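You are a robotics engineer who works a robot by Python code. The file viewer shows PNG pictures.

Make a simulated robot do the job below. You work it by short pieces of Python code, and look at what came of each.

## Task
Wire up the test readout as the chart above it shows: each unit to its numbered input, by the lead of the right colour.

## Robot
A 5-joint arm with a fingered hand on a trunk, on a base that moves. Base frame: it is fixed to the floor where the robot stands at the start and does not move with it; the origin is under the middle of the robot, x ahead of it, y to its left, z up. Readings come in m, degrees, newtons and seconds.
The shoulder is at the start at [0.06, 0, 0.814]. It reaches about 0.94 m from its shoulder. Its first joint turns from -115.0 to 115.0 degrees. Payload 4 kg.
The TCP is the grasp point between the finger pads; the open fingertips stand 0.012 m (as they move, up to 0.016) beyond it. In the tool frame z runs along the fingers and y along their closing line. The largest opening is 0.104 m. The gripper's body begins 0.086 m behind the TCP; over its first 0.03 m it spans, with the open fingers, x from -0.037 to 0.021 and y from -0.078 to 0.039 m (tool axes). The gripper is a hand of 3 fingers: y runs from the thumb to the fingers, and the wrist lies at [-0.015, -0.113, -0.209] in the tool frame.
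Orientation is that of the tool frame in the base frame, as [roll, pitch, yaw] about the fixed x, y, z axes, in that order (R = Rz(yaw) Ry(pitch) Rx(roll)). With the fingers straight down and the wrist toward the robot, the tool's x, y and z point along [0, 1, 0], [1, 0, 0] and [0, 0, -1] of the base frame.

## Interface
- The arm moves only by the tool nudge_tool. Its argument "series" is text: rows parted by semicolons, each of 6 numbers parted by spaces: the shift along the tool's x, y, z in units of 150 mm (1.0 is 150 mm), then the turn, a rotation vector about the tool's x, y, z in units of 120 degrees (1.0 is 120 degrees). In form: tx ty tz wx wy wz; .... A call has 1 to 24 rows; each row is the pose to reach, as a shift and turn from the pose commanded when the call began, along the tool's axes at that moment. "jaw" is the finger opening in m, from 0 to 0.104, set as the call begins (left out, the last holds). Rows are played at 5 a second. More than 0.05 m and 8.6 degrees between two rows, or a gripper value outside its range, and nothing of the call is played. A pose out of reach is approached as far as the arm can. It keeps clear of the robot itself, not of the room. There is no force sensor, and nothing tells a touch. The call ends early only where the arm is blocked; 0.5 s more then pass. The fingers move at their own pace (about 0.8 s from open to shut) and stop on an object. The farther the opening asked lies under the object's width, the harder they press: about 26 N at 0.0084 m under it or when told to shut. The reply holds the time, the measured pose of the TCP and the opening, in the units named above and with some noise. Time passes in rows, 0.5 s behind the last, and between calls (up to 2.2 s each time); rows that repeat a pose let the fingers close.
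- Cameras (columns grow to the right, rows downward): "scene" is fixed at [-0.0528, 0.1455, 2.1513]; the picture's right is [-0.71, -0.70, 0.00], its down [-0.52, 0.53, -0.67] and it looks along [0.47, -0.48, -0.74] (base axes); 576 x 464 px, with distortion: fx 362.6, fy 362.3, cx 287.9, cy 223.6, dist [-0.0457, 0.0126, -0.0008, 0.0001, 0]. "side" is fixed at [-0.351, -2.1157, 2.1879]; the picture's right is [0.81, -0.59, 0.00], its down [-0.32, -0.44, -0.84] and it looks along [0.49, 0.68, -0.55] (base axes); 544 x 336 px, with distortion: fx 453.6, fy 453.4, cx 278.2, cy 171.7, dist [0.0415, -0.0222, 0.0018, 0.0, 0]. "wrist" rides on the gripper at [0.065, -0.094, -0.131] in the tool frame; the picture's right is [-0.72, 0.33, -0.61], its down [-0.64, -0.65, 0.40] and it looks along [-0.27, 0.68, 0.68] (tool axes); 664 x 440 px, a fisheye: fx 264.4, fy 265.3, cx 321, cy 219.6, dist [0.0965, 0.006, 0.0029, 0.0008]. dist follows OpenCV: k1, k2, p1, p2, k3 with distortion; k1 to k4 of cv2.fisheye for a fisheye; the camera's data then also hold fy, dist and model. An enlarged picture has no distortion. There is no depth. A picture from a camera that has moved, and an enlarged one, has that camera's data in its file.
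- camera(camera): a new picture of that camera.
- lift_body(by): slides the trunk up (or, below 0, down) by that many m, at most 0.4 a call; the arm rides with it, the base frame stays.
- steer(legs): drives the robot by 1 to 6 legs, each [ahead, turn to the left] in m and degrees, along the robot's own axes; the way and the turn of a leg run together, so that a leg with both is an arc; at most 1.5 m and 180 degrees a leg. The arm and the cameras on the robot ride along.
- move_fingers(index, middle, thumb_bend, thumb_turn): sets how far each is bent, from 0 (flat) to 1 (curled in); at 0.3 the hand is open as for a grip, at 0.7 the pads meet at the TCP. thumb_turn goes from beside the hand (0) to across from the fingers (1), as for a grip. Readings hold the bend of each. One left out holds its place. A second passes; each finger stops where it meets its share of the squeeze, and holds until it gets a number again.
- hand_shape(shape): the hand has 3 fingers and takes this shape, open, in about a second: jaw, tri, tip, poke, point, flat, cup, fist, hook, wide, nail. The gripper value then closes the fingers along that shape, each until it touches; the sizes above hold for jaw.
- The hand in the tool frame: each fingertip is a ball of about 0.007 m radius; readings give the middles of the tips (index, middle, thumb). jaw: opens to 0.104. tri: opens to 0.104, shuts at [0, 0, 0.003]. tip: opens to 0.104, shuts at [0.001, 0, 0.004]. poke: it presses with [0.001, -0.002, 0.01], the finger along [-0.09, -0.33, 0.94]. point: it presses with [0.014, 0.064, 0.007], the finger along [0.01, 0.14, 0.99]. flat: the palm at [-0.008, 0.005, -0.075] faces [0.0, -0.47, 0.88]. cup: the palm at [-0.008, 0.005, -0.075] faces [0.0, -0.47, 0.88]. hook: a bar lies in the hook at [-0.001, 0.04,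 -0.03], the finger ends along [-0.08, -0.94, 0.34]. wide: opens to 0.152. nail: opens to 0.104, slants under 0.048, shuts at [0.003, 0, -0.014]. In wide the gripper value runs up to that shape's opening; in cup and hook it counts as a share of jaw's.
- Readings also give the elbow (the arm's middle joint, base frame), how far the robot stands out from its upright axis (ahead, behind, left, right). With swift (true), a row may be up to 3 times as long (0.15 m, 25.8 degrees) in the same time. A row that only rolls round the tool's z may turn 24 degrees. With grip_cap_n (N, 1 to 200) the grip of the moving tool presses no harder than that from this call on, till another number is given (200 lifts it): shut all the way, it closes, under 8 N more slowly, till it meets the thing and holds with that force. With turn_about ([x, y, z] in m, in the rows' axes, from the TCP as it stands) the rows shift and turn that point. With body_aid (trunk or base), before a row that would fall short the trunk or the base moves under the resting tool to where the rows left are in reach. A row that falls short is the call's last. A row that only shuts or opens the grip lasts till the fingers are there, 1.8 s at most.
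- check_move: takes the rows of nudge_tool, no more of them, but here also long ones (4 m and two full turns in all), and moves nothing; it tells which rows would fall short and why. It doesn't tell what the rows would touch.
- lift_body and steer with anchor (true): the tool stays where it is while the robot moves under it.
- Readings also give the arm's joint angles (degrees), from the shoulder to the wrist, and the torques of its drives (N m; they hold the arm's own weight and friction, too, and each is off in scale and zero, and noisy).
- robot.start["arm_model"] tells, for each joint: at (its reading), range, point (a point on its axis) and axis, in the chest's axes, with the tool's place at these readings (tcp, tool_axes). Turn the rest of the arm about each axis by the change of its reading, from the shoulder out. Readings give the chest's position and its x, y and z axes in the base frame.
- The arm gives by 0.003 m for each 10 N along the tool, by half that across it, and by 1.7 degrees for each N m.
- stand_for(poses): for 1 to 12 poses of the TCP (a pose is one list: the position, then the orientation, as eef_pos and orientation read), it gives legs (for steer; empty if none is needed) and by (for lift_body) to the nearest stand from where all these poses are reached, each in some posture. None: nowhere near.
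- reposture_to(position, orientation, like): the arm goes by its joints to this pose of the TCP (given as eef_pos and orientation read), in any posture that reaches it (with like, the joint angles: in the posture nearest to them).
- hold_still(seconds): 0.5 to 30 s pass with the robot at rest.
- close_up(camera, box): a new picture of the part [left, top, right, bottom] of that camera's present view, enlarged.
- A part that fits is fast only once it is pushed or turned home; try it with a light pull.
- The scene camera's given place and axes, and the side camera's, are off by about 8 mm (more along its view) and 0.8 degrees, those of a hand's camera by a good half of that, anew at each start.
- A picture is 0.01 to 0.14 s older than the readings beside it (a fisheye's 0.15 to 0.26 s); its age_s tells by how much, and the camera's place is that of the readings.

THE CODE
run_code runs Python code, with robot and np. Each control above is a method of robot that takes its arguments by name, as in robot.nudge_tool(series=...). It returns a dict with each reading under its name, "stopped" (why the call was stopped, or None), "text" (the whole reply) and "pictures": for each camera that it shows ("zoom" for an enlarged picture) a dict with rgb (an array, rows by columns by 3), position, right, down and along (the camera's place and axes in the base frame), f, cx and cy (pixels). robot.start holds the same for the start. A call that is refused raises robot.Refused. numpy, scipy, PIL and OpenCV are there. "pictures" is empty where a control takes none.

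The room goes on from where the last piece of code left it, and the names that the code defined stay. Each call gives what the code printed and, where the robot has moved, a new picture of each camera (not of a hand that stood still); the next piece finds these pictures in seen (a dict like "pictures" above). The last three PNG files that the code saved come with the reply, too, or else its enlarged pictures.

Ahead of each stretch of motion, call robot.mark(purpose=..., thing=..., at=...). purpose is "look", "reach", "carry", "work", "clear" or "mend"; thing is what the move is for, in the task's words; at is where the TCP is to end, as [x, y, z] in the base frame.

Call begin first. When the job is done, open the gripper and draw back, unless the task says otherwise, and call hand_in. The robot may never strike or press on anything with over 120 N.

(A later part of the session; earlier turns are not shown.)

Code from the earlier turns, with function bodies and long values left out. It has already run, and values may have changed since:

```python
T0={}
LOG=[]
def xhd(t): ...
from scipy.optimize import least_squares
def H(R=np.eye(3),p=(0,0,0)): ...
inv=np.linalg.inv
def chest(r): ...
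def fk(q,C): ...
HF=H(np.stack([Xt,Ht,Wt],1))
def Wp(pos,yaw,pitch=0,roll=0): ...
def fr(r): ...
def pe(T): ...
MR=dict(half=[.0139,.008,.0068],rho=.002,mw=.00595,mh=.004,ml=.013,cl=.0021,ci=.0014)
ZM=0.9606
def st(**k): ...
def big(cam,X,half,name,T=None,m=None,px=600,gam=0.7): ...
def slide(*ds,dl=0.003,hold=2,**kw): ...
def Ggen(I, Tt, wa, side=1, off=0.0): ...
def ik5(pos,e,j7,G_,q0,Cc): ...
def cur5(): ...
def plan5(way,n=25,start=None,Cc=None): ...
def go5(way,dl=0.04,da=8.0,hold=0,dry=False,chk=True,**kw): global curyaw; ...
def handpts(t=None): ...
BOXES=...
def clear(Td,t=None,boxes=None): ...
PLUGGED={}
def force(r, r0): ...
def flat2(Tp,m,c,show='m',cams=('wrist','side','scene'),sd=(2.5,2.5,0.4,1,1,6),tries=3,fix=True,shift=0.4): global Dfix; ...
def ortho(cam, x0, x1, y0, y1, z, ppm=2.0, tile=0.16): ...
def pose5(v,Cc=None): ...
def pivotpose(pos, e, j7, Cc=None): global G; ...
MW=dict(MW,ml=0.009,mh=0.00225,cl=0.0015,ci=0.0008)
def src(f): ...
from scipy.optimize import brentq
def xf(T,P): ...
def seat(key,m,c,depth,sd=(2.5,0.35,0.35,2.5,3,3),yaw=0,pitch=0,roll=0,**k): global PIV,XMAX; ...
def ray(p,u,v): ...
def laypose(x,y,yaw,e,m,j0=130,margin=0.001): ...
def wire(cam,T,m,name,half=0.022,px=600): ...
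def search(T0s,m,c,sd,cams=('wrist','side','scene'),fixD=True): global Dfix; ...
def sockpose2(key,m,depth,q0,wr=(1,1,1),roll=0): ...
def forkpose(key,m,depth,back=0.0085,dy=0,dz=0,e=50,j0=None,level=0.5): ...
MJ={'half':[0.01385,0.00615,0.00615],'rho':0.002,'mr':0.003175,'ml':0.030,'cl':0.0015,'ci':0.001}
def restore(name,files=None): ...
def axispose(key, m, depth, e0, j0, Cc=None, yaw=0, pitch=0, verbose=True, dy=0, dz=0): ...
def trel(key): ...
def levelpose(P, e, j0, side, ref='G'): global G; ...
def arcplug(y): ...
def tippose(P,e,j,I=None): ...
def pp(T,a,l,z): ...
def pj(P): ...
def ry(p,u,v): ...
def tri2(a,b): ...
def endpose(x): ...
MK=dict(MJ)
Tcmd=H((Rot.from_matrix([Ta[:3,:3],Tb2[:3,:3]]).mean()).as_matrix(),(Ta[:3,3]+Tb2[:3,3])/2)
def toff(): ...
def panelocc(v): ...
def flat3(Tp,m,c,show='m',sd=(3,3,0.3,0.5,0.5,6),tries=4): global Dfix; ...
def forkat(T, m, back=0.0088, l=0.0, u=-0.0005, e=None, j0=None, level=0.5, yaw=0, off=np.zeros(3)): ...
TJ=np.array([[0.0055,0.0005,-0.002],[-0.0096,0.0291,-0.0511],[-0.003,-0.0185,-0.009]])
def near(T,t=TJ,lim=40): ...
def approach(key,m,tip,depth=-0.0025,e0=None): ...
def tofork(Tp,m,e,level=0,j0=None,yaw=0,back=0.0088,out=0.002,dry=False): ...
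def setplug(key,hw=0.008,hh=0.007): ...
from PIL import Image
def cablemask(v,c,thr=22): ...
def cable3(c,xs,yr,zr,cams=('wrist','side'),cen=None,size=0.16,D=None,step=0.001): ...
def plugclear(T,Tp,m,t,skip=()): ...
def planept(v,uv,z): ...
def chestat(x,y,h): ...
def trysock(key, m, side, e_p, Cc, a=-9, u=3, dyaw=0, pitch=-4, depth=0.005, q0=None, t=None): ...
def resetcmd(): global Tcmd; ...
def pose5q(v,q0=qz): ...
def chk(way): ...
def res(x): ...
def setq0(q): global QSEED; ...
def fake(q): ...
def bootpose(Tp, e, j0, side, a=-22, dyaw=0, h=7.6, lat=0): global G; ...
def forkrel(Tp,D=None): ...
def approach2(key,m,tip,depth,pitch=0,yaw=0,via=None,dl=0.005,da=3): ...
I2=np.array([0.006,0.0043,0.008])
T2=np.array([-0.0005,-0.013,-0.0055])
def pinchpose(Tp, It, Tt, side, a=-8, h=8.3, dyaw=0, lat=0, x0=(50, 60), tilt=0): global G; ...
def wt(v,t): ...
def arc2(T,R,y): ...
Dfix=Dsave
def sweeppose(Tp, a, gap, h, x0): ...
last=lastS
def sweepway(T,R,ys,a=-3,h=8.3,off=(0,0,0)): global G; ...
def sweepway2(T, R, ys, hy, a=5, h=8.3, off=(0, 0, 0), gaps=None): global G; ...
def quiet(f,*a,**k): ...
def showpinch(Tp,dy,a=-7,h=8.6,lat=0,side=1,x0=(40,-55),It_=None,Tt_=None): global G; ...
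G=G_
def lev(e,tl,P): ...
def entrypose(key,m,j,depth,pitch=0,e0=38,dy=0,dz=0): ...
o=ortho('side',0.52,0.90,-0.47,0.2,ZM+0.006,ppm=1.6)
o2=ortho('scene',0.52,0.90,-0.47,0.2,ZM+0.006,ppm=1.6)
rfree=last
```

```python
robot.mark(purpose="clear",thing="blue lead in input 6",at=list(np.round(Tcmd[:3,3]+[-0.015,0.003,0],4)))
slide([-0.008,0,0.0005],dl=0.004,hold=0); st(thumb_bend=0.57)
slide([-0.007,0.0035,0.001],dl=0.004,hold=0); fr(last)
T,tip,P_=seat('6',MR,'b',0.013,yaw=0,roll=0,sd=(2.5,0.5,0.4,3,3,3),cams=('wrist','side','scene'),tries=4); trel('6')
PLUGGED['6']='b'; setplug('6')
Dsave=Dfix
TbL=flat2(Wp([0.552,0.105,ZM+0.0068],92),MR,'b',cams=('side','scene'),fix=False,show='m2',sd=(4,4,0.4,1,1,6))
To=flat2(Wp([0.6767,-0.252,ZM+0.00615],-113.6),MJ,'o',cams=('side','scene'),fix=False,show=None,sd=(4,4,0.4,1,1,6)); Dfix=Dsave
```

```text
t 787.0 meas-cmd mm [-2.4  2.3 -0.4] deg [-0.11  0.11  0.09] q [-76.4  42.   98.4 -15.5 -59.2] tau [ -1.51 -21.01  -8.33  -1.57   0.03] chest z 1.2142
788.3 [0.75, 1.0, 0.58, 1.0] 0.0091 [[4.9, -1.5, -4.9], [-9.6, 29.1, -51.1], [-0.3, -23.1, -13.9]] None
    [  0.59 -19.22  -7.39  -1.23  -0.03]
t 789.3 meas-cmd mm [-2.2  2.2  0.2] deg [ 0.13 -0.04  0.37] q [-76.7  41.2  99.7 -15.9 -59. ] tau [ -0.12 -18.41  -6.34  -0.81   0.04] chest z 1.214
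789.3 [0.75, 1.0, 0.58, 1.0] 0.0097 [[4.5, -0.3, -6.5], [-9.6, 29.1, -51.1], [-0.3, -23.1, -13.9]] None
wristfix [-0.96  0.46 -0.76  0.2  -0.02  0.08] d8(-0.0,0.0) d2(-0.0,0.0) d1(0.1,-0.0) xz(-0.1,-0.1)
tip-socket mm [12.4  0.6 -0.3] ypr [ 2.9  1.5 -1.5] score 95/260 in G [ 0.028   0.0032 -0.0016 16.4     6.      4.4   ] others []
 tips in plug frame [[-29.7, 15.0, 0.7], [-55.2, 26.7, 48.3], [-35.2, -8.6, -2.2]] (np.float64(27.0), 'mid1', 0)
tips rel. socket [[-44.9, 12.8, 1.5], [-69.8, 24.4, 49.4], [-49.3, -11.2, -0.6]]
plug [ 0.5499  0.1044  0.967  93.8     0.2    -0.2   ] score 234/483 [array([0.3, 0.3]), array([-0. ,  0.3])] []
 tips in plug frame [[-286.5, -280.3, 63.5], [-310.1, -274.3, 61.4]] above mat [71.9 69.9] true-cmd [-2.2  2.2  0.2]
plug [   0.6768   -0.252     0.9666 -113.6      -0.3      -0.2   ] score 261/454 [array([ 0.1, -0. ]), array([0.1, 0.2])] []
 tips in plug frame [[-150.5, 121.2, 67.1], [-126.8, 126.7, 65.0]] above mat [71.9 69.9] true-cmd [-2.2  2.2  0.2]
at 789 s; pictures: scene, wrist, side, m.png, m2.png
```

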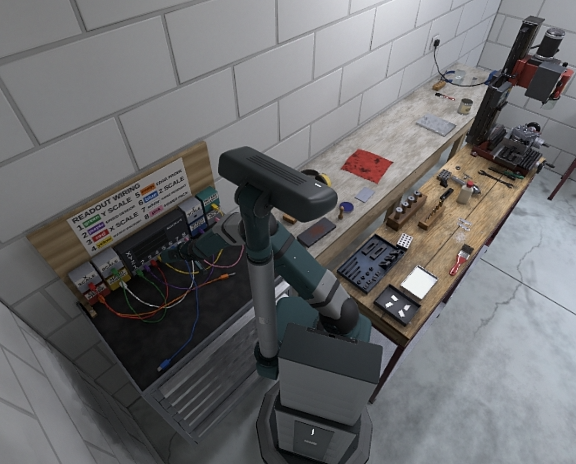

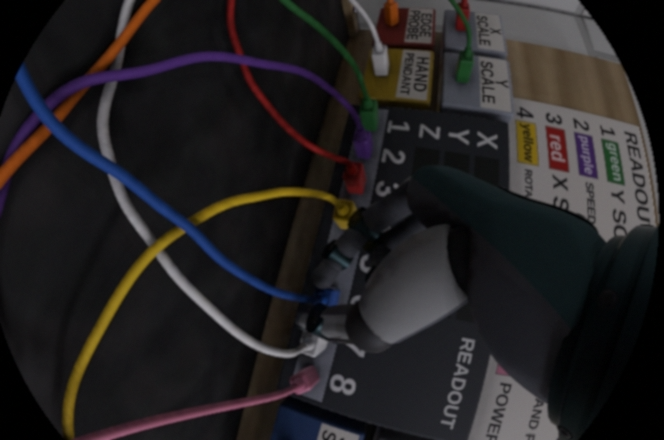

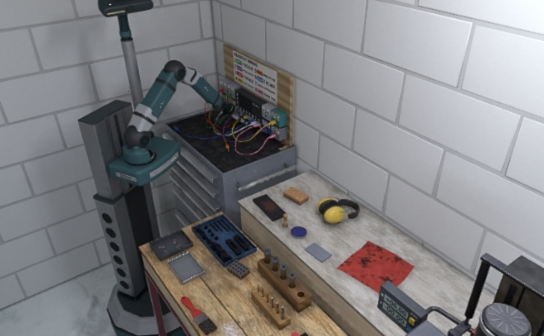

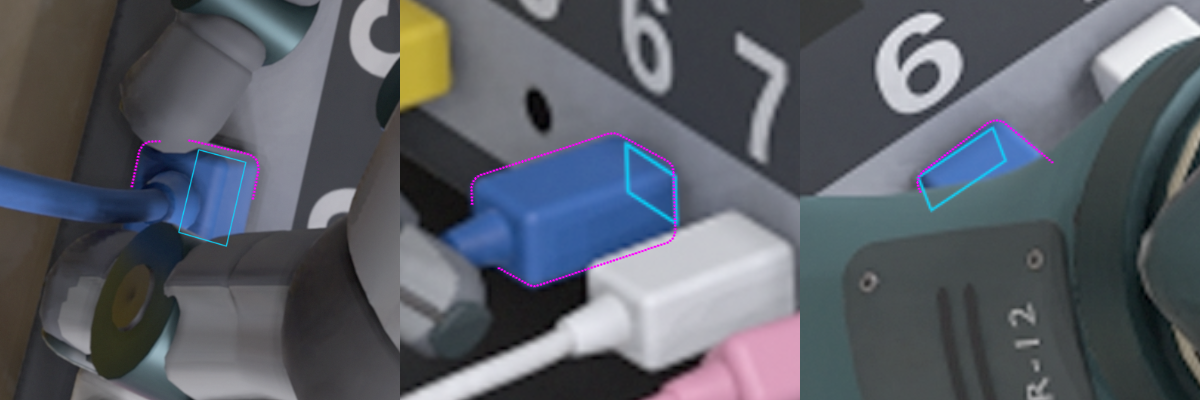

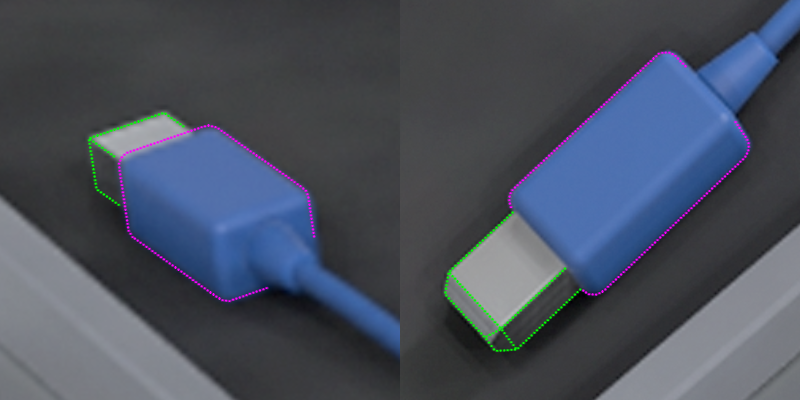

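```python
xs=np.arange(0.85,0.765,-0.01)
cy=cable3('y',xs,(-0.19,-0.09),(0.962,1.04),cams=('wrist','side','scene'),cen=np.array([0.81,-0.14,1.01]),size=0.2)
cy2=cable3('y',xs,(-0.19,-0.09),(0.962,1.04),cams=('wrist','side'),cen=np.array([0.81,-0.14,1.01]),size=0.2)
cb=cable3('b',xs,(-0.21,-0.12),(0.962,1.04),cams=('wrist','side'),cen=np.array([0.81,-0.16,1.01]),size=0.2)
big('side',np.array([0.82,-0.15,1.01]),0.09,'b1',px=800); big('scene',np.array([0.82,-0.15,1.01]),0.09,'b2',px=800)
```

```text
y [[0.85, -0.091, 0.055, -7.609], [0.84, -0.112, 0.059, -3.99], [0.83, -0.117, 0.064, 3.089], [0.82, -0.12, 0.062, 3.317], [0.81, -0.124, 0.058, 3.477], [0.8, -0.129, 0.054, 3.237], [0.79, -0.135, 0.05, 3.317], [0.78, -0.142, 0.045, 3.29], [0.77, -0.151, 0.04, 2.889]]
y [[0.85, -0.098, 0.051, -6.152], [0.84, -0.108, 0.058, -1.841], [0.83, -0.116, 0.063, 3.003], [0.82, -0.12, 0.062, 3.4], [0.81, -0.124, 0.058, 3.521], [0.8, -0.128, 0.054, 3.395], [0.79, -0.135, 0.049, 3.645], [0.78, -0.142, 0.044, 3.553], [0.77, -0.152, 0.041, 2.947]]
b [[0.85, -0.193, 0.076, 1.123], [0.84, -0.172, 0.077, 3.305], [0.83, -0.176, 0.075, 2.547], [0.82, -0.177, 0.064, 2.441], [0.81, -0.176, 0.061, 2.778], [0.8, -0.174, 0.056, 3.341], [0.79, -0.171, 0.052, 3.326], [0.78, -0.168, 0.048, 3.444], [0.77, -0.163, 0.043, 3.344]]
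at 789 s; pictures: b1.png, b2.png
```

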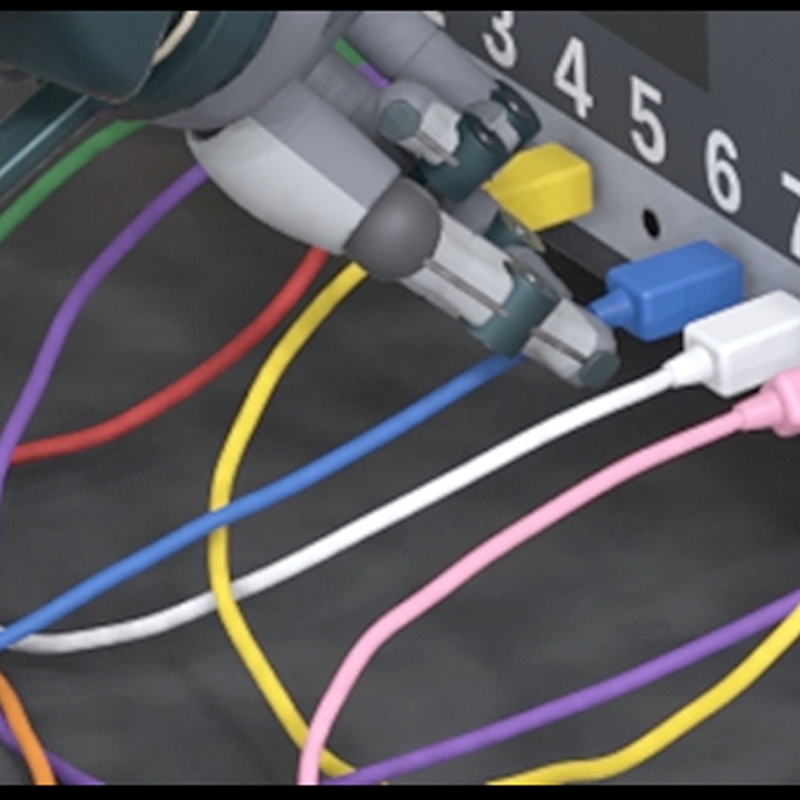

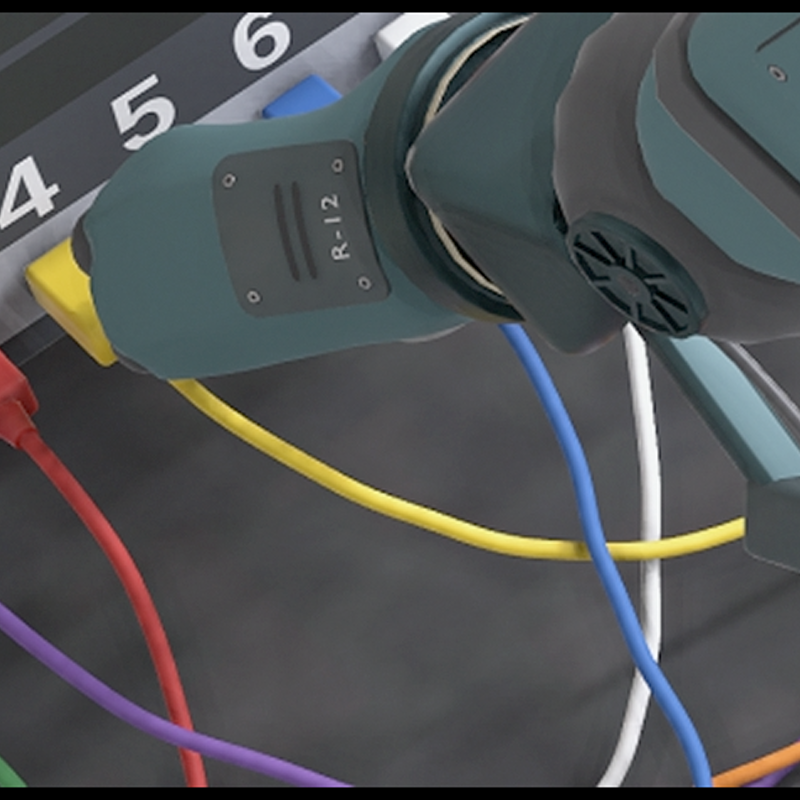

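```python
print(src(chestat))
CL=chestat(0.170,0.031,-5); CR=chest(last)
ibk=[0.70,0.72,0.73,0.74,0.75,0.76,0.77,0.78,0.79]; ibv=np.array([[5.5,3.2,5.5],[5.5,1.8,2],[5,1.2,-0.3],[5,0.5,-2.6],[5,-0.7,-5.1],[5,-1.1,-8],[5,-1.5,-10.9],[5,-2.2,-13.1],[5,-2.7,-15.9]])/1000
def Itip(b): return np.array([np.interp(b,ibk,ibv[:,i]) for i in range(3)])
thp=np.array([[-0.3,-23.1,-13.9],[-0.7,-19.2,-9.8],[-0.6,-13.6,-6.0],[-1.3,-9,-3.5],[-2,-6,-2]])/1000
def Tfor(I,d):
    s=np.linspace(0,4,81); P=np.stack([np.interp(s,range(5),thp[:,i]) for i in range(3)],1); dd=np.linalg.norm(P-I,axis=1); k=np.where(dd<=d)[0]
    return P[k[0]] if len(k) else P[dd.argmin()]
def polyclear(T,t,pts,r=0.0025):
    P_,R_,N_=handpts(t); W=xf(T@HF,P_); s=np.linspace(0,len(pts)-1,60); Q=np.stack([np.interp(s,range(len(pts)),np.array(pts)[:,i]) for i in range(3)],1)
    D=np.linalg.norm(W[:,None]-Q[None],axis=2)-R_[:,None]-r; i,j=np.unravel_index(D.argmin(),D.shape); return round(float(D.min())*1000,1),N_[i],round(float(Q[j,0]),3)
YC=np.array([[0.853,-0.1128,0.0695],[0.84,-0.1145,0.067],[0.83,-0.117,0.064],[0.82,-0.12,0.062],[0.81,-0.124,0.058],[0.79,-0.135,0.05],[0.77,-0.151,0.04]])+[0,0,ZM]
BC=np.array([[0.853,-0.175,0.0695],[0.835,-0.1765,0.067],[0.82,-0.177,0.064],[0.80,-0.174,0.056],[0.77,-0.163,0.043]])+[0,0,ZM]
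BX={k:BOXES[k] for k in ['panel','plug3','boot3','plug4','boot4','plug6','boot6','plug7','boot7']}
def forkstate(Cc,q0,b,e,j0,depth=0.030,back=0.0085,d=0.0155,dx=0):
    I=Itip(b); Tt_=Tfor(I,d); Gf=HF@H(p=(I+Tt_)/2); P=T0['5']+[depth-0.0577-back,0,0]
    def Tj(j): q,_=ik5(P,e,j,Gf,np.array(q0,float),Cc); return fk(q,Cc)
    f=lambda j:np.diff(xf(Tj(j)@HF,np.array([Tt_,I])),axis=0)[0,0]-dx
    js=np.arange(j0-60,j0+61,15); fs=[f(j) for j in js]; out=[]
    for a,b_,fa,fb in zip(js[:-1],js[1:],fs[:-1],fs[1:]):
        if fa*fb<0:
            j=brentq(f,a,b_,xtol=0.3); T=Tj(j); t=np.array([I,TJ[1],Tt_]); dv=np.diff(xf(T@HF,np.array([Tt_,I])),axis=0)[0]
            cl=clear([T],t,BX); k=min(cl,key=lambda k:cl[k][0])
            out.append((round(j),'elev',round(np.degrees(np.arctan2(dv[2],abs(dv[1])))),k,float(cl[k][0]),cl[k][1],'y',polyclear(T,t,YC),'b',polyclear(T,t,BC)))
    return out
for nm,Cc,q0 in [('R',CR,[-77,41,99,-15,-60]),('L',CL,[10,41,99,-15,-60])]:
  for side,j0 in [('left',-70),('right',110)]:
    for b in [0.74,0.76,0.78]:
        for e in [25,45,65]:
            for o in forkstate(Cc,q0,b,e,j0): print(nm,side,b,e,o)
```

```text
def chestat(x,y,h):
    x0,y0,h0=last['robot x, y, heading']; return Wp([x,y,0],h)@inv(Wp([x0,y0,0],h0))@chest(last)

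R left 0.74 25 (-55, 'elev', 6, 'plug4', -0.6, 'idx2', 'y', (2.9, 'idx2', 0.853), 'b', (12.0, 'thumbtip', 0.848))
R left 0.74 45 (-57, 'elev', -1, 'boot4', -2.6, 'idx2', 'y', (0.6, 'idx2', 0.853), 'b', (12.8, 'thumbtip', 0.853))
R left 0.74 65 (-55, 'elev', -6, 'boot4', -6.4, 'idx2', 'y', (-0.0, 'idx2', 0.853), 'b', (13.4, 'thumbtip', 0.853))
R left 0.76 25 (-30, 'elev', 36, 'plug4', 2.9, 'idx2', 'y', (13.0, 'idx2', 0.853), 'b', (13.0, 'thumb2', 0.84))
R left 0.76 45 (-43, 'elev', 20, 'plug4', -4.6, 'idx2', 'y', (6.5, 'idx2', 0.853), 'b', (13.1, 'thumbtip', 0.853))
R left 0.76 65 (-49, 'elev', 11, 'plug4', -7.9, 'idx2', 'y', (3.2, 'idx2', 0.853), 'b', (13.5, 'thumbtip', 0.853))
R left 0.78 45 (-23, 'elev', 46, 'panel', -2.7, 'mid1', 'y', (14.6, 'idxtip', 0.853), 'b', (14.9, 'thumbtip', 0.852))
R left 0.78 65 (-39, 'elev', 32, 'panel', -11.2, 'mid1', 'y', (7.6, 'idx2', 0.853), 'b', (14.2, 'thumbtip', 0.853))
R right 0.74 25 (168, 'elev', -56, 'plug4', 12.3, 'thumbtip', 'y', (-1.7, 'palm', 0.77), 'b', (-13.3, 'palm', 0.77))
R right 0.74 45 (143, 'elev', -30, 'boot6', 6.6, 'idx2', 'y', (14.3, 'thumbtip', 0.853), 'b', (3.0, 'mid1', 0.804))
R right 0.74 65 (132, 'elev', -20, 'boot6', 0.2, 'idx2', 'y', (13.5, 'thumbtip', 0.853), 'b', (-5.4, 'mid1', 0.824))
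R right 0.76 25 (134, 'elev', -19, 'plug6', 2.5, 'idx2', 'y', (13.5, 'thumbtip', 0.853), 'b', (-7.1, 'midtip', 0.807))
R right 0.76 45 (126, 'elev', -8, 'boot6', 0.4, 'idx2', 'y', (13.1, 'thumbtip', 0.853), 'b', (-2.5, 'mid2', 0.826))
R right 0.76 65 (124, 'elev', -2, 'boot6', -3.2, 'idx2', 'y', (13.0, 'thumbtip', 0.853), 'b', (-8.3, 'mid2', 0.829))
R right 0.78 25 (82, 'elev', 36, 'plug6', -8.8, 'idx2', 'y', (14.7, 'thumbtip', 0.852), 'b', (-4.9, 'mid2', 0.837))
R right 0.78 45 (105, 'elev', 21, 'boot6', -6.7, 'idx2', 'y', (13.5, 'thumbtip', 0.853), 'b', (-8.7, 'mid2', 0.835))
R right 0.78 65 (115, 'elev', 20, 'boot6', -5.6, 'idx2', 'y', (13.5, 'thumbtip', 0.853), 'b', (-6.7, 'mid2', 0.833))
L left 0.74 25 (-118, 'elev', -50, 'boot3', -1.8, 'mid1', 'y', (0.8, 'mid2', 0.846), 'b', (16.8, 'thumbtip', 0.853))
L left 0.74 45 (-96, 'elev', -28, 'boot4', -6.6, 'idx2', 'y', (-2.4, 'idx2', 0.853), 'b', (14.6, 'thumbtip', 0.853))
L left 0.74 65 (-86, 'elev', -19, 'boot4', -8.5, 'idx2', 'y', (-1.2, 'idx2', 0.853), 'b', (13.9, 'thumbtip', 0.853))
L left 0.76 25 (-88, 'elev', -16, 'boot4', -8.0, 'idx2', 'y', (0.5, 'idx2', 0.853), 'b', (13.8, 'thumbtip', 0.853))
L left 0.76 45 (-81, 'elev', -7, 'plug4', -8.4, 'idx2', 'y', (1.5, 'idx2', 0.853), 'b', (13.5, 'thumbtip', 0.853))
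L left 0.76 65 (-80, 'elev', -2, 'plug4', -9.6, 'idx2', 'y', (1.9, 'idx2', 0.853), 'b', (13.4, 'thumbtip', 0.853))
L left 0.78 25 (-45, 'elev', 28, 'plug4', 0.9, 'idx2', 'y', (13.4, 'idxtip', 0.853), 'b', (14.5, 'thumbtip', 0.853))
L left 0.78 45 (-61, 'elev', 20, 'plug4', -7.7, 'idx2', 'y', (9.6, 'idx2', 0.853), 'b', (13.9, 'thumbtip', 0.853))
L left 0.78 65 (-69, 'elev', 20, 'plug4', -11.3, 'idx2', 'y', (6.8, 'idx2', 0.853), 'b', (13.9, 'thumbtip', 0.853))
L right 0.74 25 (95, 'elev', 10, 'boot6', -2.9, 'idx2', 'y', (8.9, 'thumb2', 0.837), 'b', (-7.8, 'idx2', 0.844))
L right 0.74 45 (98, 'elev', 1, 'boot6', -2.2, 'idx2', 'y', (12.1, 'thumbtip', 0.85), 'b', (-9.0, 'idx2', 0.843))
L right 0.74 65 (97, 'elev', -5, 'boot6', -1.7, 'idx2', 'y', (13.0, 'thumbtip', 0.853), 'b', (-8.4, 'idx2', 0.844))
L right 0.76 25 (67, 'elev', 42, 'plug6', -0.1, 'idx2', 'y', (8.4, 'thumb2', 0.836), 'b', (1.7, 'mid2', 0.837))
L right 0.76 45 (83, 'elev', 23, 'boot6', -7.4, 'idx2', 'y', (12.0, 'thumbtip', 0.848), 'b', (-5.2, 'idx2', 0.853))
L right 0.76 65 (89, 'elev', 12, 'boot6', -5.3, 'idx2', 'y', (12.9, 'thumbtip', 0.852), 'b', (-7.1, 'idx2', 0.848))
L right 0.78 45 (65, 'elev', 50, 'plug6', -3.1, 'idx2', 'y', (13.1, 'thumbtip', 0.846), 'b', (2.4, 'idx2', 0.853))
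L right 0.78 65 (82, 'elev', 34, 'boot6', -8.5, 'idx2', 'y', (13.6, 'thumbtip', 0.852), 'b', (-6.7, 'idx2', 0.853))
at 789 s; pictures: none, as the robot has not moved
```

```python
def trial5(Cc,q0,wa,It_,Tt_,depth,a=-8,u=2,pitch=0,side=1):
    G_=Ggen(It_,Tt_,wa,side); G_[:3,3]=xf(HF,(It_+Tt_)/2)[0]; Gt=G_@H(p=[-a/1000+0.04385,0,-u/1000]); P=T0['5']+[depth,0,0]; want=Wp([0,0,0],0,pitch)[:3,0]
    def f(x):
        q,_=ik5(P,x[0],x[1],Gt,np.array(q0,float),Cc); return (fk(q,Cc)@Gt)[:3,0]-want
    s=least_squares(f,[np.degrees(np.arccos(wa)),q0[4]],diff_step=1e-3,x_scale=50); q,er=ik5(P,*s.x,Gt,np.array(q0,float),Cc); T=fk(q,Cc); t=np.array([It_,TJ[1],Tt_])
    cl=clear([T],t,dict(BX,board=BOXES['board'])); ks=sorted(cl,key=lambda k:cl[k][0])[:3]
    print('wa',wa,'d',depth*1000,'e,j',np.round(s.x),'roll',pe(T@Gt)[5],[(k,float(cl[k][0]),cl[k][1]) for k in ks],'y',polyclear(T,t,YC),'b',polyclear(T,t,BC))
Ij=np.array([0.0055,0.0005,-0.002]); Tj_=np.array([-0.001,-0.0185,-0.0095])
for wa in [0.05,0.2,0.35,0.5,0.65,0.8]:
    for d in [0.0,0.011]: trial5(CR,[-77,41,99,-15,-60],wa,Ij,Tj_,d)
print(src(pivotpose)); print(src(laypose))
```

```text
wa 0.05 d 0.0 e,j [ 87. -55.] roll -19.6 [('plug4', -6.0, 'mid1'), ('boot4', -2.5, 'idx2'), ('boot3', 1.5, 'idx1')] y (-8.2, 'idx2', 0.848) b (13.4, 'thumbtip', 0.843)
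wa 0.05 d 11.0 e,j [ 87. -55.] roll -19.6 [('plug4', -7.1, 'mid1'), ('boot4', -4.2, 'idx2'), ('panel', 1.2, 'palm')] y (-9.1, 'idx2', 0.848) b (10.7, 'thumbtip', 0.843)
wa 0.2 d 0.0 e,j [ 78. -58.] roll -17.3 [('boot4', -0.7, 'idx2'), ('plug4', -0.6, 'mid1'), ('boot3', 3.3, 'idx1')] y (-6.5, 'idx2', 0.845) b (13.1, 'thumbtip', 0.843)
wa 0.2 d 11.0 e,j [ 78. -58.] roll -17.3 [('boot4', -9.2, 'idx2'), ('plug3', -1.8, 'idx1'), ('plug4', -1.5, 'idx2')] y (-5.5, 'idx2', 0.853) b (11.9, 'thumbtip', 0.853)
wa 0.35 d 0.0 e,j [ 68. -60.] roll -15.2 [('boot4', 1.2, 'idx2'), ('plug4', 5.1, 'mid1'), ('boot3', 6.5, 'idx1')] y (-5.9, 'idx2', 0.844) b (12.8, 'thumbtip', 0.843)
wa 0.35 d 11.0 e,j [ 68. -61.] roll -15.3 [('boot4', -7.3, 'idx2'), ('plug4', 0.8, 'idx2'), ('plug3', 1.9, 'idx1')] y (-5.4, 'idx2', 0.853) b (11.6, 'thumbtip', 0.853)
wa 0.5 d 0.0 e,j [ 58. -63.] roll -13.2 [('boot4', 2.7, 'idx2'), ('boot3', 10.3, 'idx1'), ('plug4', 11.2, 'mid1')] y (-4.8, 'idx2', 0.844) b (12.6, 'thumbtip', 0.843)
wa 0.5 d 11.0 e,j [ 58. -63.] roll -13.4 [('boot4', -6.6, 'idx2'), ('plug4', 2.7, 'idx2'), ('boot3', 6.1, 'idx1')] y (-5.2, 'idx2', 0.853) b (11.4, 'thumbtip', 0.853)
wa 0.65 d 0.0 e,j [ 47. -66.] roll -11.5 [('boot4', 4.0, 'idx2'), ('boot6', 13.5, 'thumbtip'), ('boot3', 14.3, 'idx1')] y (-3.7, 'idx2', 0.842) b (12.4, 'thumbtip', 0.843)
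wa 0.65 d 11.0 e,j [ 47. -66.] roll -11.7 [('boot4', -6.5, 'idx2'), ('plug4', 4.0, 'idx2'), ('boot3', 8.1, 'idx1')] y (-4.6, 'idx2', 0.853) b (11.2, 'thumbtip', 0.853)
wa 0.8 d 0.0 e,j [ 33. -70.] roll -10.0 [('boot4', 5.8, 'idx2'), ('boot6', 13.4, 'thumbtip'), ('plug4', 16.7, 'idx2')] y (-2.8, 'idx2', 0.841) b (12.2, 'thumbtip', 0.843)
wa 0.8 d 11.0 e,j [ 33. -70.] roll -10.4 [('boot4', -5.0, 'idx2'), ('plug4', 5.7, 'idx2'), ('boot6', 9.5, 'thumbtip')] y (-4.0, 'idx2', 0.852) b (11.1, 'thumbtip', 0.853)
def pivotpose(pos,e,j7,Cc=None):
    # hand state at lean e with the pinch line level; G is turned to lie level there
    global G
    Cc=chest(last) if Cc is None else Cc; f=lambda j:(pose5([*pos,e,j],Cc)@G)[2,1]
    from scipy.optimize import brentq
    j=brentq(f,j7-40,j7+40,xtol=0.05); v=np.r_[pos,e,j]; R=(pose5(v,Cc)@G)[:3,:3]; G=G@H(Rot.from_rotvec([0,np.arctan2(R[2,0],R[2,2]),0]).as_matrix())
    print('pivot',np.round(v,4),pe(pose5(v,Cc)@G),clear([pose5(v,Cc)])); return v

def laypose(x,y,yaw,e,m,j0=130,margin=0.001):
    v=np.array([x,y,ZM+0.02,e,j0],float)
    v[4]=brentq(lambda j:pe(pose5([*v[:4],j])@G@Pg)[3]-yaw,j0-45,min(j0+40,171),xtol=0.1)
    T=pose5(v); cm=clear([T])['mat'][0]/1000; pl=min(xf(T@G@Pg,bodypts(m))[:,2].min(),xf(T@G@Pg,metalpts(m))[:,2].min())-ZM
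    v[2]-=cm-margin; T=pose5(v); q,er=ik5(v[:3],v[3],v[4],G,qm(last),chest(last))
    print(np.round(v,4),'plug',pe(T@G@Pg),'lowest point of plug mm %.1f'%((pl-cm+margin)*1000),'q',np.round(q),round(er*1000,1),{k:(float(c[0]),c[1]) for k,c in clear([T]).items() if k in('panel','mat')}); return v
at 789 s; pictures: none, as the robot has not moved
```

```python
ibk=[0.62,0.64,0.66,0.68,0.70,0.72,0.73,0.74,0.75,0.76,0.77,0.78,0.79]; ibv=np.array([[5.9,10,13.8],[5.9,8,11.7],[5.9,6.3,10],[5.8,4.8,8],[5.5,3.2,5.5],[5.5,1.8,2],[5,1.2,-0.3],[5,0.5,-2.6],[5,-0.7,-5.1],[5,-1.1,-8],[5,-1.5,-10.9],[5,-2.2,-13.1],[5,-2.7,-15.9]])/1000
thp=np.array([[-0.3,-28,-17.2],[-0.3,-23.1,-13.9],[-0.7,-19.2,-9.8],[-0.6,-13.6,-6.0],[-2,-7,-2.6]])/1000
for b in [0.65,0.70,0.735,0.76,0.78]:
    I=Itip(b); Tt_=Tfor(I,0.0225); l=(I-Tt_)/np.linalg.norm(I-Tt_); print('b',b,np.round(Tt_*1000,1),'lw %.2f'%l[2])
    for wa in [0.35,0.55,0.75]:
        if wa**2+l[2]**2<0.97: trial5(CR,[-77,41,99,-15,-60],wa,I,Tt_,0.009,a=-9,u=2.5)
```

```text
b 0.65 [-1.7 -8.3 -3.3] lw 0.63
wa 0.35 d 9.0 e,j [ 69. -64.] roll -36.1 [('boot4', -2.5, 'idx2'), ('plug4', 7.8, 'idx2'), ('boot3', 10.8, 'idx1')] y (-2.4, 'idx2', 0.849) b (15.2, 'thumbtip', 0.852)
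wa 0.55 d 9.0 e,j [ 55. -75.] roll -37.4 [('boot4', 2.3, 'idx2'), ('plug4', 11.7, 'idxtip'), ('boot6', 13.4, 'thumbtip')] y (-2.8, 'idx2', 0.844) b (15.4, 'thumbtip', 0.852)
wa 0.75 d 9.0 e,j [  38. -104.] roll -51.5 [('boot4', 9.5, 'idxtip'), ('plug4', 14.0, 'idxtip'), ('plug6', 16.0, 'thumbtip')] y (-8.4, 'idx2', 0.832) b (18.2, 'thumbtip', 0.852)
b 0.7 [ -0.6 -14.4  -6.6] lw 0.54
wa 0.35 d 9.0 e,j [ 68. -66.] roll -28.7 [('boot4', -3.5, 'idx2'), ('boot3', 6.7, 'idx1'), ('plug4', 7.5, 'idx2')] y (-5.8, 'idx2', 0.849) b (13.9, 'thumbtip', 0.852)
wa 0.55 d 9.0 e,j [ 55. -75.] roll -28.4 [('boot4', 0.0, 'idx2'), ('plug4', 10.4, 'idxtip'), ('boot3', 11.7, 'idx1')] y (-5.6, 'idx2', 0.846) b (13.8, 'thumbtip', 0.852)
wa 0.75 d 9.0 e,j [ 38. -90.] roll -33.2 [('boot4', 4.3, 'idxtip'), ('plug4', 12.3, 'idxtip'), ('boot6', 12.7, 'thumbtip')] y (-6.8, 'idx2', 0.841) b (14.7, 'thumbtip', 0.852)
b 0.735 [ -0.7 -19.2  -9.8] lw 0.37
wa 0.35 d 9.0 e,j [ 68. -64.] roll -16.6 [('boot4', -4.9, 'idx2'), ('boot3', 3.6, 'idx1'), ('plug4', 4.3, 'mid1')] y (-6.6, 'idx2', 0.85) b (11.9, 'thumbtip', 0.852)
wa 0.55 d 9.0 e,j [ 55. -68.] roll -14.3 [('boot4', -3.4, 'idx2'), ('boot3', 7.3, 'idx1'), ('plug4', 7.6, 'idx2')] y (-5.9, 'idx2', 0.849) b (11.6, 'thumbtip', 0.851)
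wa 0.75 d 9.0 e,j [ 38. -73.] roll -12.6 [('boot4', -1.5, 'idx2'), ('plug4', 9.5, 'idx2'), ('boot6', 9.8, 'thumbtip')] y (-5.2, 'idx2', 0.848) b (11.4, 'thumbtip', 0.851)
b 0.76 [ -0.4 -22.3 -13.1] lw 0.23
wa 0.35 d 9.0 e,j [ 68. -62.] roll -7.2 [('boot4', -6.7, 'idx2'), ('boot3', 1.9, 'idx1'), ('plug4', 1.9, 'mid1')] y (-6.7, 'idx2', 0.853) b (10.7, 'thumbtip', 0.851)
wa 0.55 d 9.0 e,j [ 55. -63.] roll -3.6 [('boot4', -5.8, 'idx2'), ('plug4', 5.1, 'idx2'), ('boot3', 5.2, 'idx1')] y (-5.2, 'idx2', 0.852) b (10.4, 'thumbtip', 0.851)
wa 0.75 d 9.0 e,j [ 38. -64.] roll 1.2 [('boot4', -4.4, 'idx2'), ('plug4', 5.6, 'idx2'), ('boot6', 8.9, 'thumbtip')] y (-2.8, 'idx2', 0.852) b (10.0, 'thumbtip', 0.851)
b 0.78 [ -0.3 -23.8 -14.4] lw 0.06
wa 0.35 d 9.0 e,j [ 68. -59.] roll 3.2 [('boot4', -8.1, 'idx2'), ('plug3', -0.3, 'idx1'), ('plug4', 0.3, 'mid1')] y (-6.2, 'idx2', 0.853) b (10.0, 'thumbtip', 0.851)
wa 0.55 d 9.0 e,j [ 55. -58.] roll 7.9 [('boot4', -6.3, 'idx2'), ('plug4', 1.8, 'idx2'), ('plug3', 3.4, 'idx1')] y (-3.9, 'idx2', 0.853) b (9.8, 'thumbtip', 0.851)
wa 0.75 d 9.0 e,j [ 38. -54.] roll 15.4 [('boot4', -1.4, 'idx2'), ('plug4', 2.7, 'idx2'), ('boot6', 8.8, 'thumbtip')] y (0.8, 'idx2', 0.853) b (9.7, 'thumbtip', 0.851)
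at 789 s; pictures: none, as the robot has not moved
```

```python
import linecache
import re
fn=pinchpose.__code__.co_filename; n0=int(fn[4:]); print(fn)
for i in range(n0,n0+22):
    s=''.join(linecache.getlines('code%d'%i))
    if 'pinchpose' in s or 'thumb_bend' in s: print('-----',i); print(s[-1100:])
print(I2,T2)
for r in LOG[-75:-38]:
    if 'bend' in r: fr(r)
```

```text
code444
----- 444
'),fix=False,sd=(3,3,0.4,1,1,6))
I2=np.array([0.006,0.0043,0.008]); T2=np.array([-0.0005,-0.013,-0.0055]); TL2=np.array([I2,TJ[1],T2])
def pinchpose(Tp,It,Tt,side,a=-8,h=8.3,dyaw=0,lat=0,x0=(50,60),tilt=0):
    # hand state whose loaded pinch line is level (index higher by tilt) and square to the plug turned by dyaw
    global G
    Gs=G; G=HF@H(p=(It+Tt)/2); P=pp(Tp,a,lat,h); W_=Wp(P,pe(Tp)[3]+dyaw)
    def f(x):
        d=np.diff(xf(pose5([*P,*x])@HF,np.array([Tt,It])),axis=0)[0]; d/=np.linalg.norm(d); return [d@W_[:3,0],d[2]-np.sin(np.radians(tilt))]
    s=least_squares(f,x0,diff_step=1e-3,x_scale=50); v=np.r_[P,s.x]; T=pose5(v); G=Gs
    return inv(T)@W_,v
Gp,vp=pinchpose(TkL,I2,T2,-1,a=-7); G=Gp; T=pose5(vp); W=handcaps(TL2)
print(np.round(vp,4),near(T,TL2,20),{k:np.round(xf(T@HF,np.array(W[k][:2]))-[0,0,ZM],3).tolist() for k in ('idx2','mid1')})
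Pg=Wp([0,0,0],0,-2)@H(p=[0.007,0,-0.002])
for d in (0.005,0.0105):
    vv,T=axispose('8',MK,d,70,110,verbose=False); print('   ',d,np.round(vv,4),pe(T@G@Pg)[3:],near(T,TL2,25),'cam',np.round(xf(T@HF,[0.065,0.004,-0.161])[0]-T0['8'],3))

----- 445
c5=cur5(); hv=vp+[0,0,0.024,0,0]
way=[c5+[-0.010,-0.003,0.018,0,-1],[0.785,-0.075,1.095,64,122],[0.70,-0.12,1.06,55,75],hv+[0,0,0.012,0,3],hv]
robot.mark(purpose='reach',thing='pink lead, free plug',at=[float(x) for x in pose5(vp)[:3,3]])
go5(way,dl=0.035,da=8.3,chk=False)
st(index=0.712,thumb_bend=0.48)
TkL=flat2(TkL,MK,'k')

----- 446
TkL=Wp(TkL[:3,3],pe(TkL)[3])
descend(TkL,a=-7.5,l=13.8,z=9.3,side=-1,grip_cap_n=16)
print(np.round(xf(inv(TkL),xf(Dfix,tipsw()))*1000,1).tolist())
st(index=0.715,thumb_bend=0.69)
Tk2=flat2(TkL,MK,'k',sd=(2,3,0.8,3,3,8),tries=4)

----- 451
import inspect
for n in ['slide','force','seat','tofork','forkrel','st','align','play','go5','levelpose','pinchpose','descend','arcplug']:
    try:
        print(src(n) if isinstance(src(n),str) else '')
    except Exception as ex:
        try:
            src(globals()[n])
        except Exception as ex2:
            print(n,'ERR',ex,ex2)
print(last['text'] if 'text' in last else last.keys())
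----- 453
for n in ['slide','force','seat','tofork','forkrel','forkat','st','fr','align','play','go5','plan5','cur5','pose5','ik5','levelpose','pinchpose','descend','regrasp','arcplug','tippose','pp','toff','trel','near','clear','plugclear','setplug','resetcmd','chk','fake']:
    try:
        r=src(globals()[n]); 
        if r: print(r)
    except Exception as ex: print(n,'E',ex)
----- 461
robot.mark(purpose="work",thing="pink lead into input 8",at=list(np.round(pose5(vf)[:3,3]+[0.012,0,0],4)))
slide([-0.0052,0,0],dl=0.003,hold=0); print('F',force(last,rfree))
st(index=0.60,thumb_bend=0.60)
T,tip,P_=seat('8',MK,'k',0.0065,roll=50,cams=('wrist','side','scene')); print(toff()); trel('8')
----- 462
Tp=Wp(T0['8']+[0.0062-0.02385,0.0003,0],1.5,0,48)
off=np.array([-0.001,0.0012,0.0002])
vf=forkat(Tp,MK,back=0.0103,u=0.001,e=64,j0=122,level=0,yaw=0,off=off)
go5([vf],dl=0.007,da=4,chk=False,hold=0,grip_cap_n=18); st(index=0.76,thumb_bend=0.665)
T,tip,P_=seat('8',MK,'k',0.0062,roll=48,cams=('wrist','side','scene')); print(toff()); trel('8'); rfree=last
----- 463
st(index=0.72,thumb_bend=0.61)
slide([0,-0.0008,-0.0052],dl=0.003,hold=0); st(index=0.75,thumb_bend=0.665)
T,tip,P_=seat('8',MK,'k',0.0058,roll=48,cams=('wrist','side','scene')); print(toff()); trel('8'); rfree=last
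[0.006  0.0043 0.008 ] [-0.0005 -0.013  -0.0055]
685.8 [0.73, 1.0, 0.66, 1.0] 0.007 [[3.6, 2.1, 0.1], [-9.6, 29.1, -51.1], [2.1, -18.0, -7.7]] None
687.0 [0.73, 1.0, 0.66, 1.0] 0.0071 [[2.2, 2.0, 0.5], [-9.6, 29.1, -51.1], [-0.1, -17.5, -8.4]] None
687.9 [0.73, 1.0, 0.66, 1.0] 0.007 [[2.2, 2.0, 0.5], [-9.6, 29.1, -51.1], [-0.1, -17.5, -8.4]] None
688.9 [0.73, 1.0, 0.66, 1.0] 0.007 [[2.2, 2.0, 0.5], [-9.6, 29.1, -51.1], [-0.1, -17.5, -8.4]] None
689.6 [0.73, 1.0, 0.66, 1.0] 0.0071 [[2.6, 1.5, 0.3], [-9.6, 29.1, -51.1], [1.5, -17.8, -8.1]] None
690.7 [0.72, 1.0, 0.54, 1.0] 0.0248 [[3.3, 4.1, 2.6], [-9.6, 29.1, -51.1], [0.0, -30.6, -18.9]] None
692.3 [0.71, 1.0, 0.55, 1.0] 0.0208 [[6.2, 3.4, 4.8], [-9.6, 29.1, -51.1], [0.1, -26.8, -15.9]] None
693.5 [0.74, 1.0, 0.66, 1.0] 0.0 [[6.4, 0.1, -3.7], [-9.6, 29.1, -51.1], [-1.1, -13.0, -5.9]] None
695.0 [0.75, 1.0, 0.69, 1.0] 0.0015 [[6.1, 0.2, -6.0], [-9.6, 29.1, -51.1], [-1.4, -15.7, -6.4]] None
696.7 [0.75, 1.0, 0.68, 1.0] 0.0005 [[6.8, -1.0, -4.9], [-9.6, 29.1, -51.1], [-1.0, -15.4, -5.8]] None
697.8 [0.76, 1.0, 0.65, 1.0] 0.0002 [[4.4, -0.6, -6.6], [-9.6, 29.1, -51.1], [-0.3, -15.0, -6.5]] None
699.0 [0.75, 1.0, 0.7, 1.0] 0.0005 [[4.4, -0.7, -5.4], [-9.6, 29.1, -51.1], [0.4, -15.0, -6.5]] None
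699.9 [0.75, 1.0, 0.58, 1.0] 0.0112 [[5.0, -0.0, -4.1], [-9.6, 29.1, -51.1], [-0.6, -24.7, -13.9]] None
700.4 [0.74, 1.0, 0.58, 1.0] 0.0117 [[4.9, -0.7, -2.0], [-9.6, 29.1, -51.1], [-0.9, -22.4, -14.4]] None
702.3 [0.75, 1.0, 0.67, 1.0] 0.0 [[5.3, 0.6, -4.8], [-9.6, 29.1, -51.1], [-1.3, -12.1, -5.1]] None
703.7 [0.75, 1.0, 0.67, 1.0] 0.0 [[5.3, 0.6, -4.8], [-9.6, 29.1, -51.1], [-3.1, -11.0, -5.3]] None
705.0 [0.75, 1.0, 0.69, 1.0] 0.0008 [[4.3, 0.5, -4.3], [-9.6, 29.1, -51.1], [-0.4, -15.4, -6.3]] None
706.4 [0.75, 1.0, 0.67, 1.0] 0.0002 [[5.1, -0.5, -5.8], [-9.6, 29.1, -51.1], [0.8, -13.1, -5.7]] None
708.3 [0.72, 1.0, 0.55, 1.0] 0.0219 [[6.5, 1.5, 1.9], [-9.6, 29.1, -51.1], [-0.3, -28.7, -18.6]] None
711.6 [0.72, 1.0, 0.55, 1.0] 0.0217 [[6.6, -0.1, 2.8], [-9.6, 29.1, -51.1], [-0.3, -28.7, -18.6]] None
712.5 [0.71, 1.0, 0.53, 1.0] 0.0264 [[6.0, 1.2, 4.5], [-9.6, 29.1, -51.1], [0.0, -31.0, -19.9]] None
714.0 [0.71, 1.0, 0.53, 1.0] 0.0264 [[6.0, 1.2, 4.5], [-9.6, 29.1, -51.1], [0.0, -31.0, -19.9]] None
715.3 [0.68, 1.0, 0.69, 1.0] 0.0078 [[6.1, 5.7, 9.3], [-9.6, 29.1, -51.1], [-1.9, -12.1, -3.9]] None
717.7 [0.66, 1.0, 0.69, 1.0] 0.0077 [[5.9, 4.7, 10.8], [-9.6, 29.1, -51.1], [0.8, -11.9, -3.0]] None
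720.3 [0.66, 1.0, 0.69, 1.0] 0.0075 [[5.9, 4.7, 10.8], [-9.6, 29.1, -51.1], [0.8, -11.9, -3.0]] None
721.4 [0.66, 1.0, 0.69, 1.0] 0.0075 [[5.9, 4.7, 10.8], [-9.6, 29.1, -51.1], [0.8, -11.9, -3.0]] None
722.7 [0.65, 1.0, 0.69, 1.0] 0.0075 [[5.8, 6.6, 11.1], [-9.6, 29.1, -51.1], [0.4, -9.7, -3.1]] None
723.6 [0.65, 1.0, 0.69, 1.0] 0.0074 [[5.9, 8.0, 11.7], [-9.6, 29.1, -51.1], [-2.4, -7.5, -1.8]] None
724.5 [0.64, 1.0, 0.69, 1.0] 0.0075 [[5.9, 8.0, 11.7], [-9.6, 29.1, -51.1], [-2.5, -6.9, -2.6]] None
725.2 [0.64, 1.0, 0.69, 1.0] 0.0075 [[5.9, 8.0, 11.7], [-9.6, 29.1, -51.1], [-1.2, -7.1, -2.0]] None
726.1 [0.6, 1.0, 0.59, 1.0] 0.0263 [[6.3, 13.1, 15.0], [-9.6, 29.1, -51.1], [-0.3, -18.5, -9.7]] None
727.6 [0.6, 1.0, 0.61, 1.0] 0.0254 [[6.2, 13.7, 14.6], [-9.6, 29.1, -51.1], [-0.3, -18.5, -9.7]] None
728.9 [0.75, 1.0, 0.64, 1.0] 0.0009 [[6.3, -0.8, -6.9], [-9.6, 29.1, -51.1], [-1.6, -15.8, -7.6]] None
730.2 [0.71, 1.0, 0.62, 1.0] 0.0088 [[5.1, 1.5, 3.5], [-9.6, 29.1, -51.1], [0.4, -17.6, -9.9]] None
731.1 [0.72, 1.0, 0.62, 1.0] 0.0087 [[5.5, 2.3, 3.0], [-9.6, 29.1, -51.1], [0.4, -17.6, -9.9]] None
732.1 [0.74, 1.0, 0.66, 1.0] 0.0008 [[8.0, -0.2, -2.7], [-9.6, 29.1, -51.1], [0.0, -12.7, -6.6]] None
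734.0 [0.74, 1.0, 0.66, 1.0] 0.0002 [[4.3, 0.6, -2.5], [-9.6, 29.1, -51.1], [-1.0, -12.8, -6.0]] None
at 789 s; pictures: none, as the robot has not moved
```

```python
for k in ('ojack','obody'): BOXES.pop(k)
I3=np.array([0.0058,0.0023,0.003]); T3=np.array([-0.0007,-0.016,-0.0073]); TL3=np.array([I3,TJ[1],T3]); TO3=np.array([[0.0058,0.0008,-0.001],TJ[1],[-0.0003,-0.031,-0.0199]])
To=Wp(To[:3,3],pe(To)[3])
lastS=last; last=fake([-70,30,120,0,20])
Go,vo=pinchpose(To,I3,T3,1,a=-8,h=8.3,dyaw=5,x0=(58,20)); Gs=G; G=Go; Th=pose5(vo); G=Gs
print(np.round(vo,4),near(Th,TO3,14),'open tips',np.round(xf(inv(To)@Th@HF,TO3[[0,2]])*1000,1).tolist(),'w',np.round((inv(Go)@HF)[:3,2],2))
x0=vo[3:]
ys=np.array([-108,-95,-80,-65,-50,-38,-30,-24]); P0=vo[:3]; P1=np.array([0.658,-0.205,P0[2]])
for y in ys:
    s=(y-ys[0])/(ys[-1]-ys[0]); P=P0+(P1-P0)*min(1,s*1.25)
    G_,v=pinchpose(Wp(P,y),I3,T3,1,a=0,h=8.3,x0=x0); x0=v[3:]; Gs=G; G=G_; T_=pose5(v); G=Gs
    print(y,np.round(v,3),'w',np.round((inv(G_)@HF)[:3,2],2),near(T_,TL3,14))
last=lastS
for wa in [0.45,0.6,0.7]:
    for d in [0,0.009]: trial5(CR,[-77,41,99,-15,-60],wa,I3,T3,d,a=-8.5,u=2.2)
```

```text
[ 0.68   -0.2447  0.9689 59.6397 44.6544] {'mat': (4.2, 'idxtip')} open tips [[-8.6, 7.8, 5.2], [-9.7, -29.5, 7.9]] w [-0.19  0.47 -0.86]
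-108 [ 0.68  -0.245  0.969 59.774 43.988] w [-0.18  0.47 -0.86] {'mat': (0.3, 'thumbtip')}
-95 [ 0.676 -0.237  0.969 61.588 30.863] w [-0.08  0.47 -0.88] {'mat': (0.3, 'thumbtip')}
-80 [ 0.671 -0.228  0.969 62.014 16.188] w [ 0.02  0.47 -0.88] {'mat': (0.3, 'thumbtip')}
-65 [ 0.666 -0.219  0.969 60.872  1.728] w [ 0.13  0.47 -0.87] {'mat': (0.3, 'thumbtip')}
-50 [  0.661  -0.21    0.969  57.867 -12.816] w [ 0.25  0.47 -0.85] {'mat': (0.3, 'thumbtip')}
-38 [  0.658  -0.205   0.969  53.306 -25.059] w [ 0.37  0.47 -0.8 ] {'mat': (0.3, 'thumbtip')}
-30 [  0.658  -0.205   0.969  48.064 -34.254] w [ 0.48  0.47 -0.74] {'mat': (0.3, 'thumbtip')}
-24 [  0.658  -0.205   0.969  42.165 -41.733] w [ 0.57  0.47 -0.67] {'mat': (0.3, 'thumbtip')}
wa 0.45 d 0 e,j [ 62. -66.] roll -22.4 [('boot4', 4.5, 'idx2'), ('boot3', 12.3, 'idx1'), ('plug4', 13.2, 'mid1')] y (-5.0, 'idx2', 0.841) b (13.8, 'thumbtip', 0.843)
wa 0.45 d 9.0 e,j [ 62. -66.] roll -22.5 [('boot4', -4.4, 'idx2'), ('plug4', 6.5, 'idx2'), ('boot3', 7.2, 'idx1')] y (-5.6, 'idx2', 0.85) b (12.7, 'thumbtip', 0.852)
wa 0.6 d 0 e,j [ 51. -71.] roll -21.8 [('boot4', 6.6, 'idx2'), ('boot6', 14.5, 'thumbtip'), ('boot3', 17.0, 'idx1')] y (-4.6, 'idx2', 0.84) b (13.7, 'thumbtip', 0.843)
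wa 0.6 d 9.0 e,j [ 51. -72.] roll -22.0 [('boot4', -2.4, 'idx2'), ('plug4', 8.6, 'idx2'), ('boot3', 10.3, 'idx1')] y (-5.4, 'idx2', 0.848) b (12.6, 'thumbtip', 0.852)
wa 0.7 d 0 e,j [ 43. -76.] roll -22.3 [('boot4', 8.3, 'idx2'), ('boot6', 14.5, 'thumbtip'), ('plug4', 18.7, 'idxtip')] y (-4.7, 'idx2', 0.838) b (13.8, 'thumbtip', 0.843)
wa 0.7 d 9.0 e,j [ 43. -76.] roll -22.6 [('boot4', -0.7, 'idx2'), ('plug4', 9.9, 'idxtip'), ('boot6', 10.9, 'thumbtip')] y (-5.7, 'idx2', 0.846) b (12.7, 'thumbtip', 0.852)
at 789 s; pictures: none, as the robot has not moved
```

```python
last=fake([-70,30,120,0,40]); Go,vo=pinchpose(To,I3,T3,1,a=-8,h=8.3,dyaw=5,lat=4,x0=(58,40)); last=lastS
G=Go; c5=cur5(); hv=vo+[0,0,0.026,0,0]; print(c5)
way=[c5+[-0.012,0.001,0.022,0,0],np.array([0.78,-0.19,1.085,44,-35]),np.array([0.70,-0.235,1.04,57,32]),hv]
chk(way); Td=plan5(way)[0]; print(near(np.array(Td),xhd(last['fingertips']),12))
robot.mark(purpose="reach",thing="orange lead, free plug",at=list(np.round(pose5(vo)[:3,3],4)))
quiet(go5,way,dl=0.03,da=8,chk=False,grip_cap_n=12); st(index=0.722,thumb_bend=0.47)
To=flat2(To,MJ,'o')
```

```text
[  0.8549  -0.1704   1.0285  34.9852 -58.9014]
[-65.  27. 124.  -2.  44.] True every row is in reach
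fingertips at the last pose, as now bent (base frame): [[0.686, -0.247, 1.002], [0.675, -0.279, 1.046], [0.664, -0.236, 0.999]]
{'boot7': (7.3, 'thumbtip'), 'plug6': (6.4, 'idxtip'), 'boot6': (0.1, 'idxtip')}
t 793.2 meas-cmd mm [-2.7 -0.5  1.7] deg [-0.14 -0.06  0.38] q [-65.2  26.8 124.6  -1.7  44.2] tau [  0.11 -14.49  -5.26  -0.51   0.03] chest z 1.214
794.5 [0.72, 1.0, 0.52, 1.0] 0.0259 [[4.8, 1.3, 2.0], [-9.6, 29.1, -51.1], [-0.4, -32.2, -20.9]] None
    [ -0.45 -14.25  -5.06  -0.59   0.05]
no panel features seen
plug [   0.677    -0.2525    0.9667 -113.6      -0.4      -1.7   ] score 323/535 [array([-0.2,  0.1]), array([-0.2,  0.6])] []
 tips in plug frame [[-6.8, 9.7, 30.0], [-8.2, -30.8, 34.5]] above mat [35.8 41.5] true-cmd [-2.8 -0.5  1.3]
at 795 s; pictures: scene, wrist, side, m.png
```

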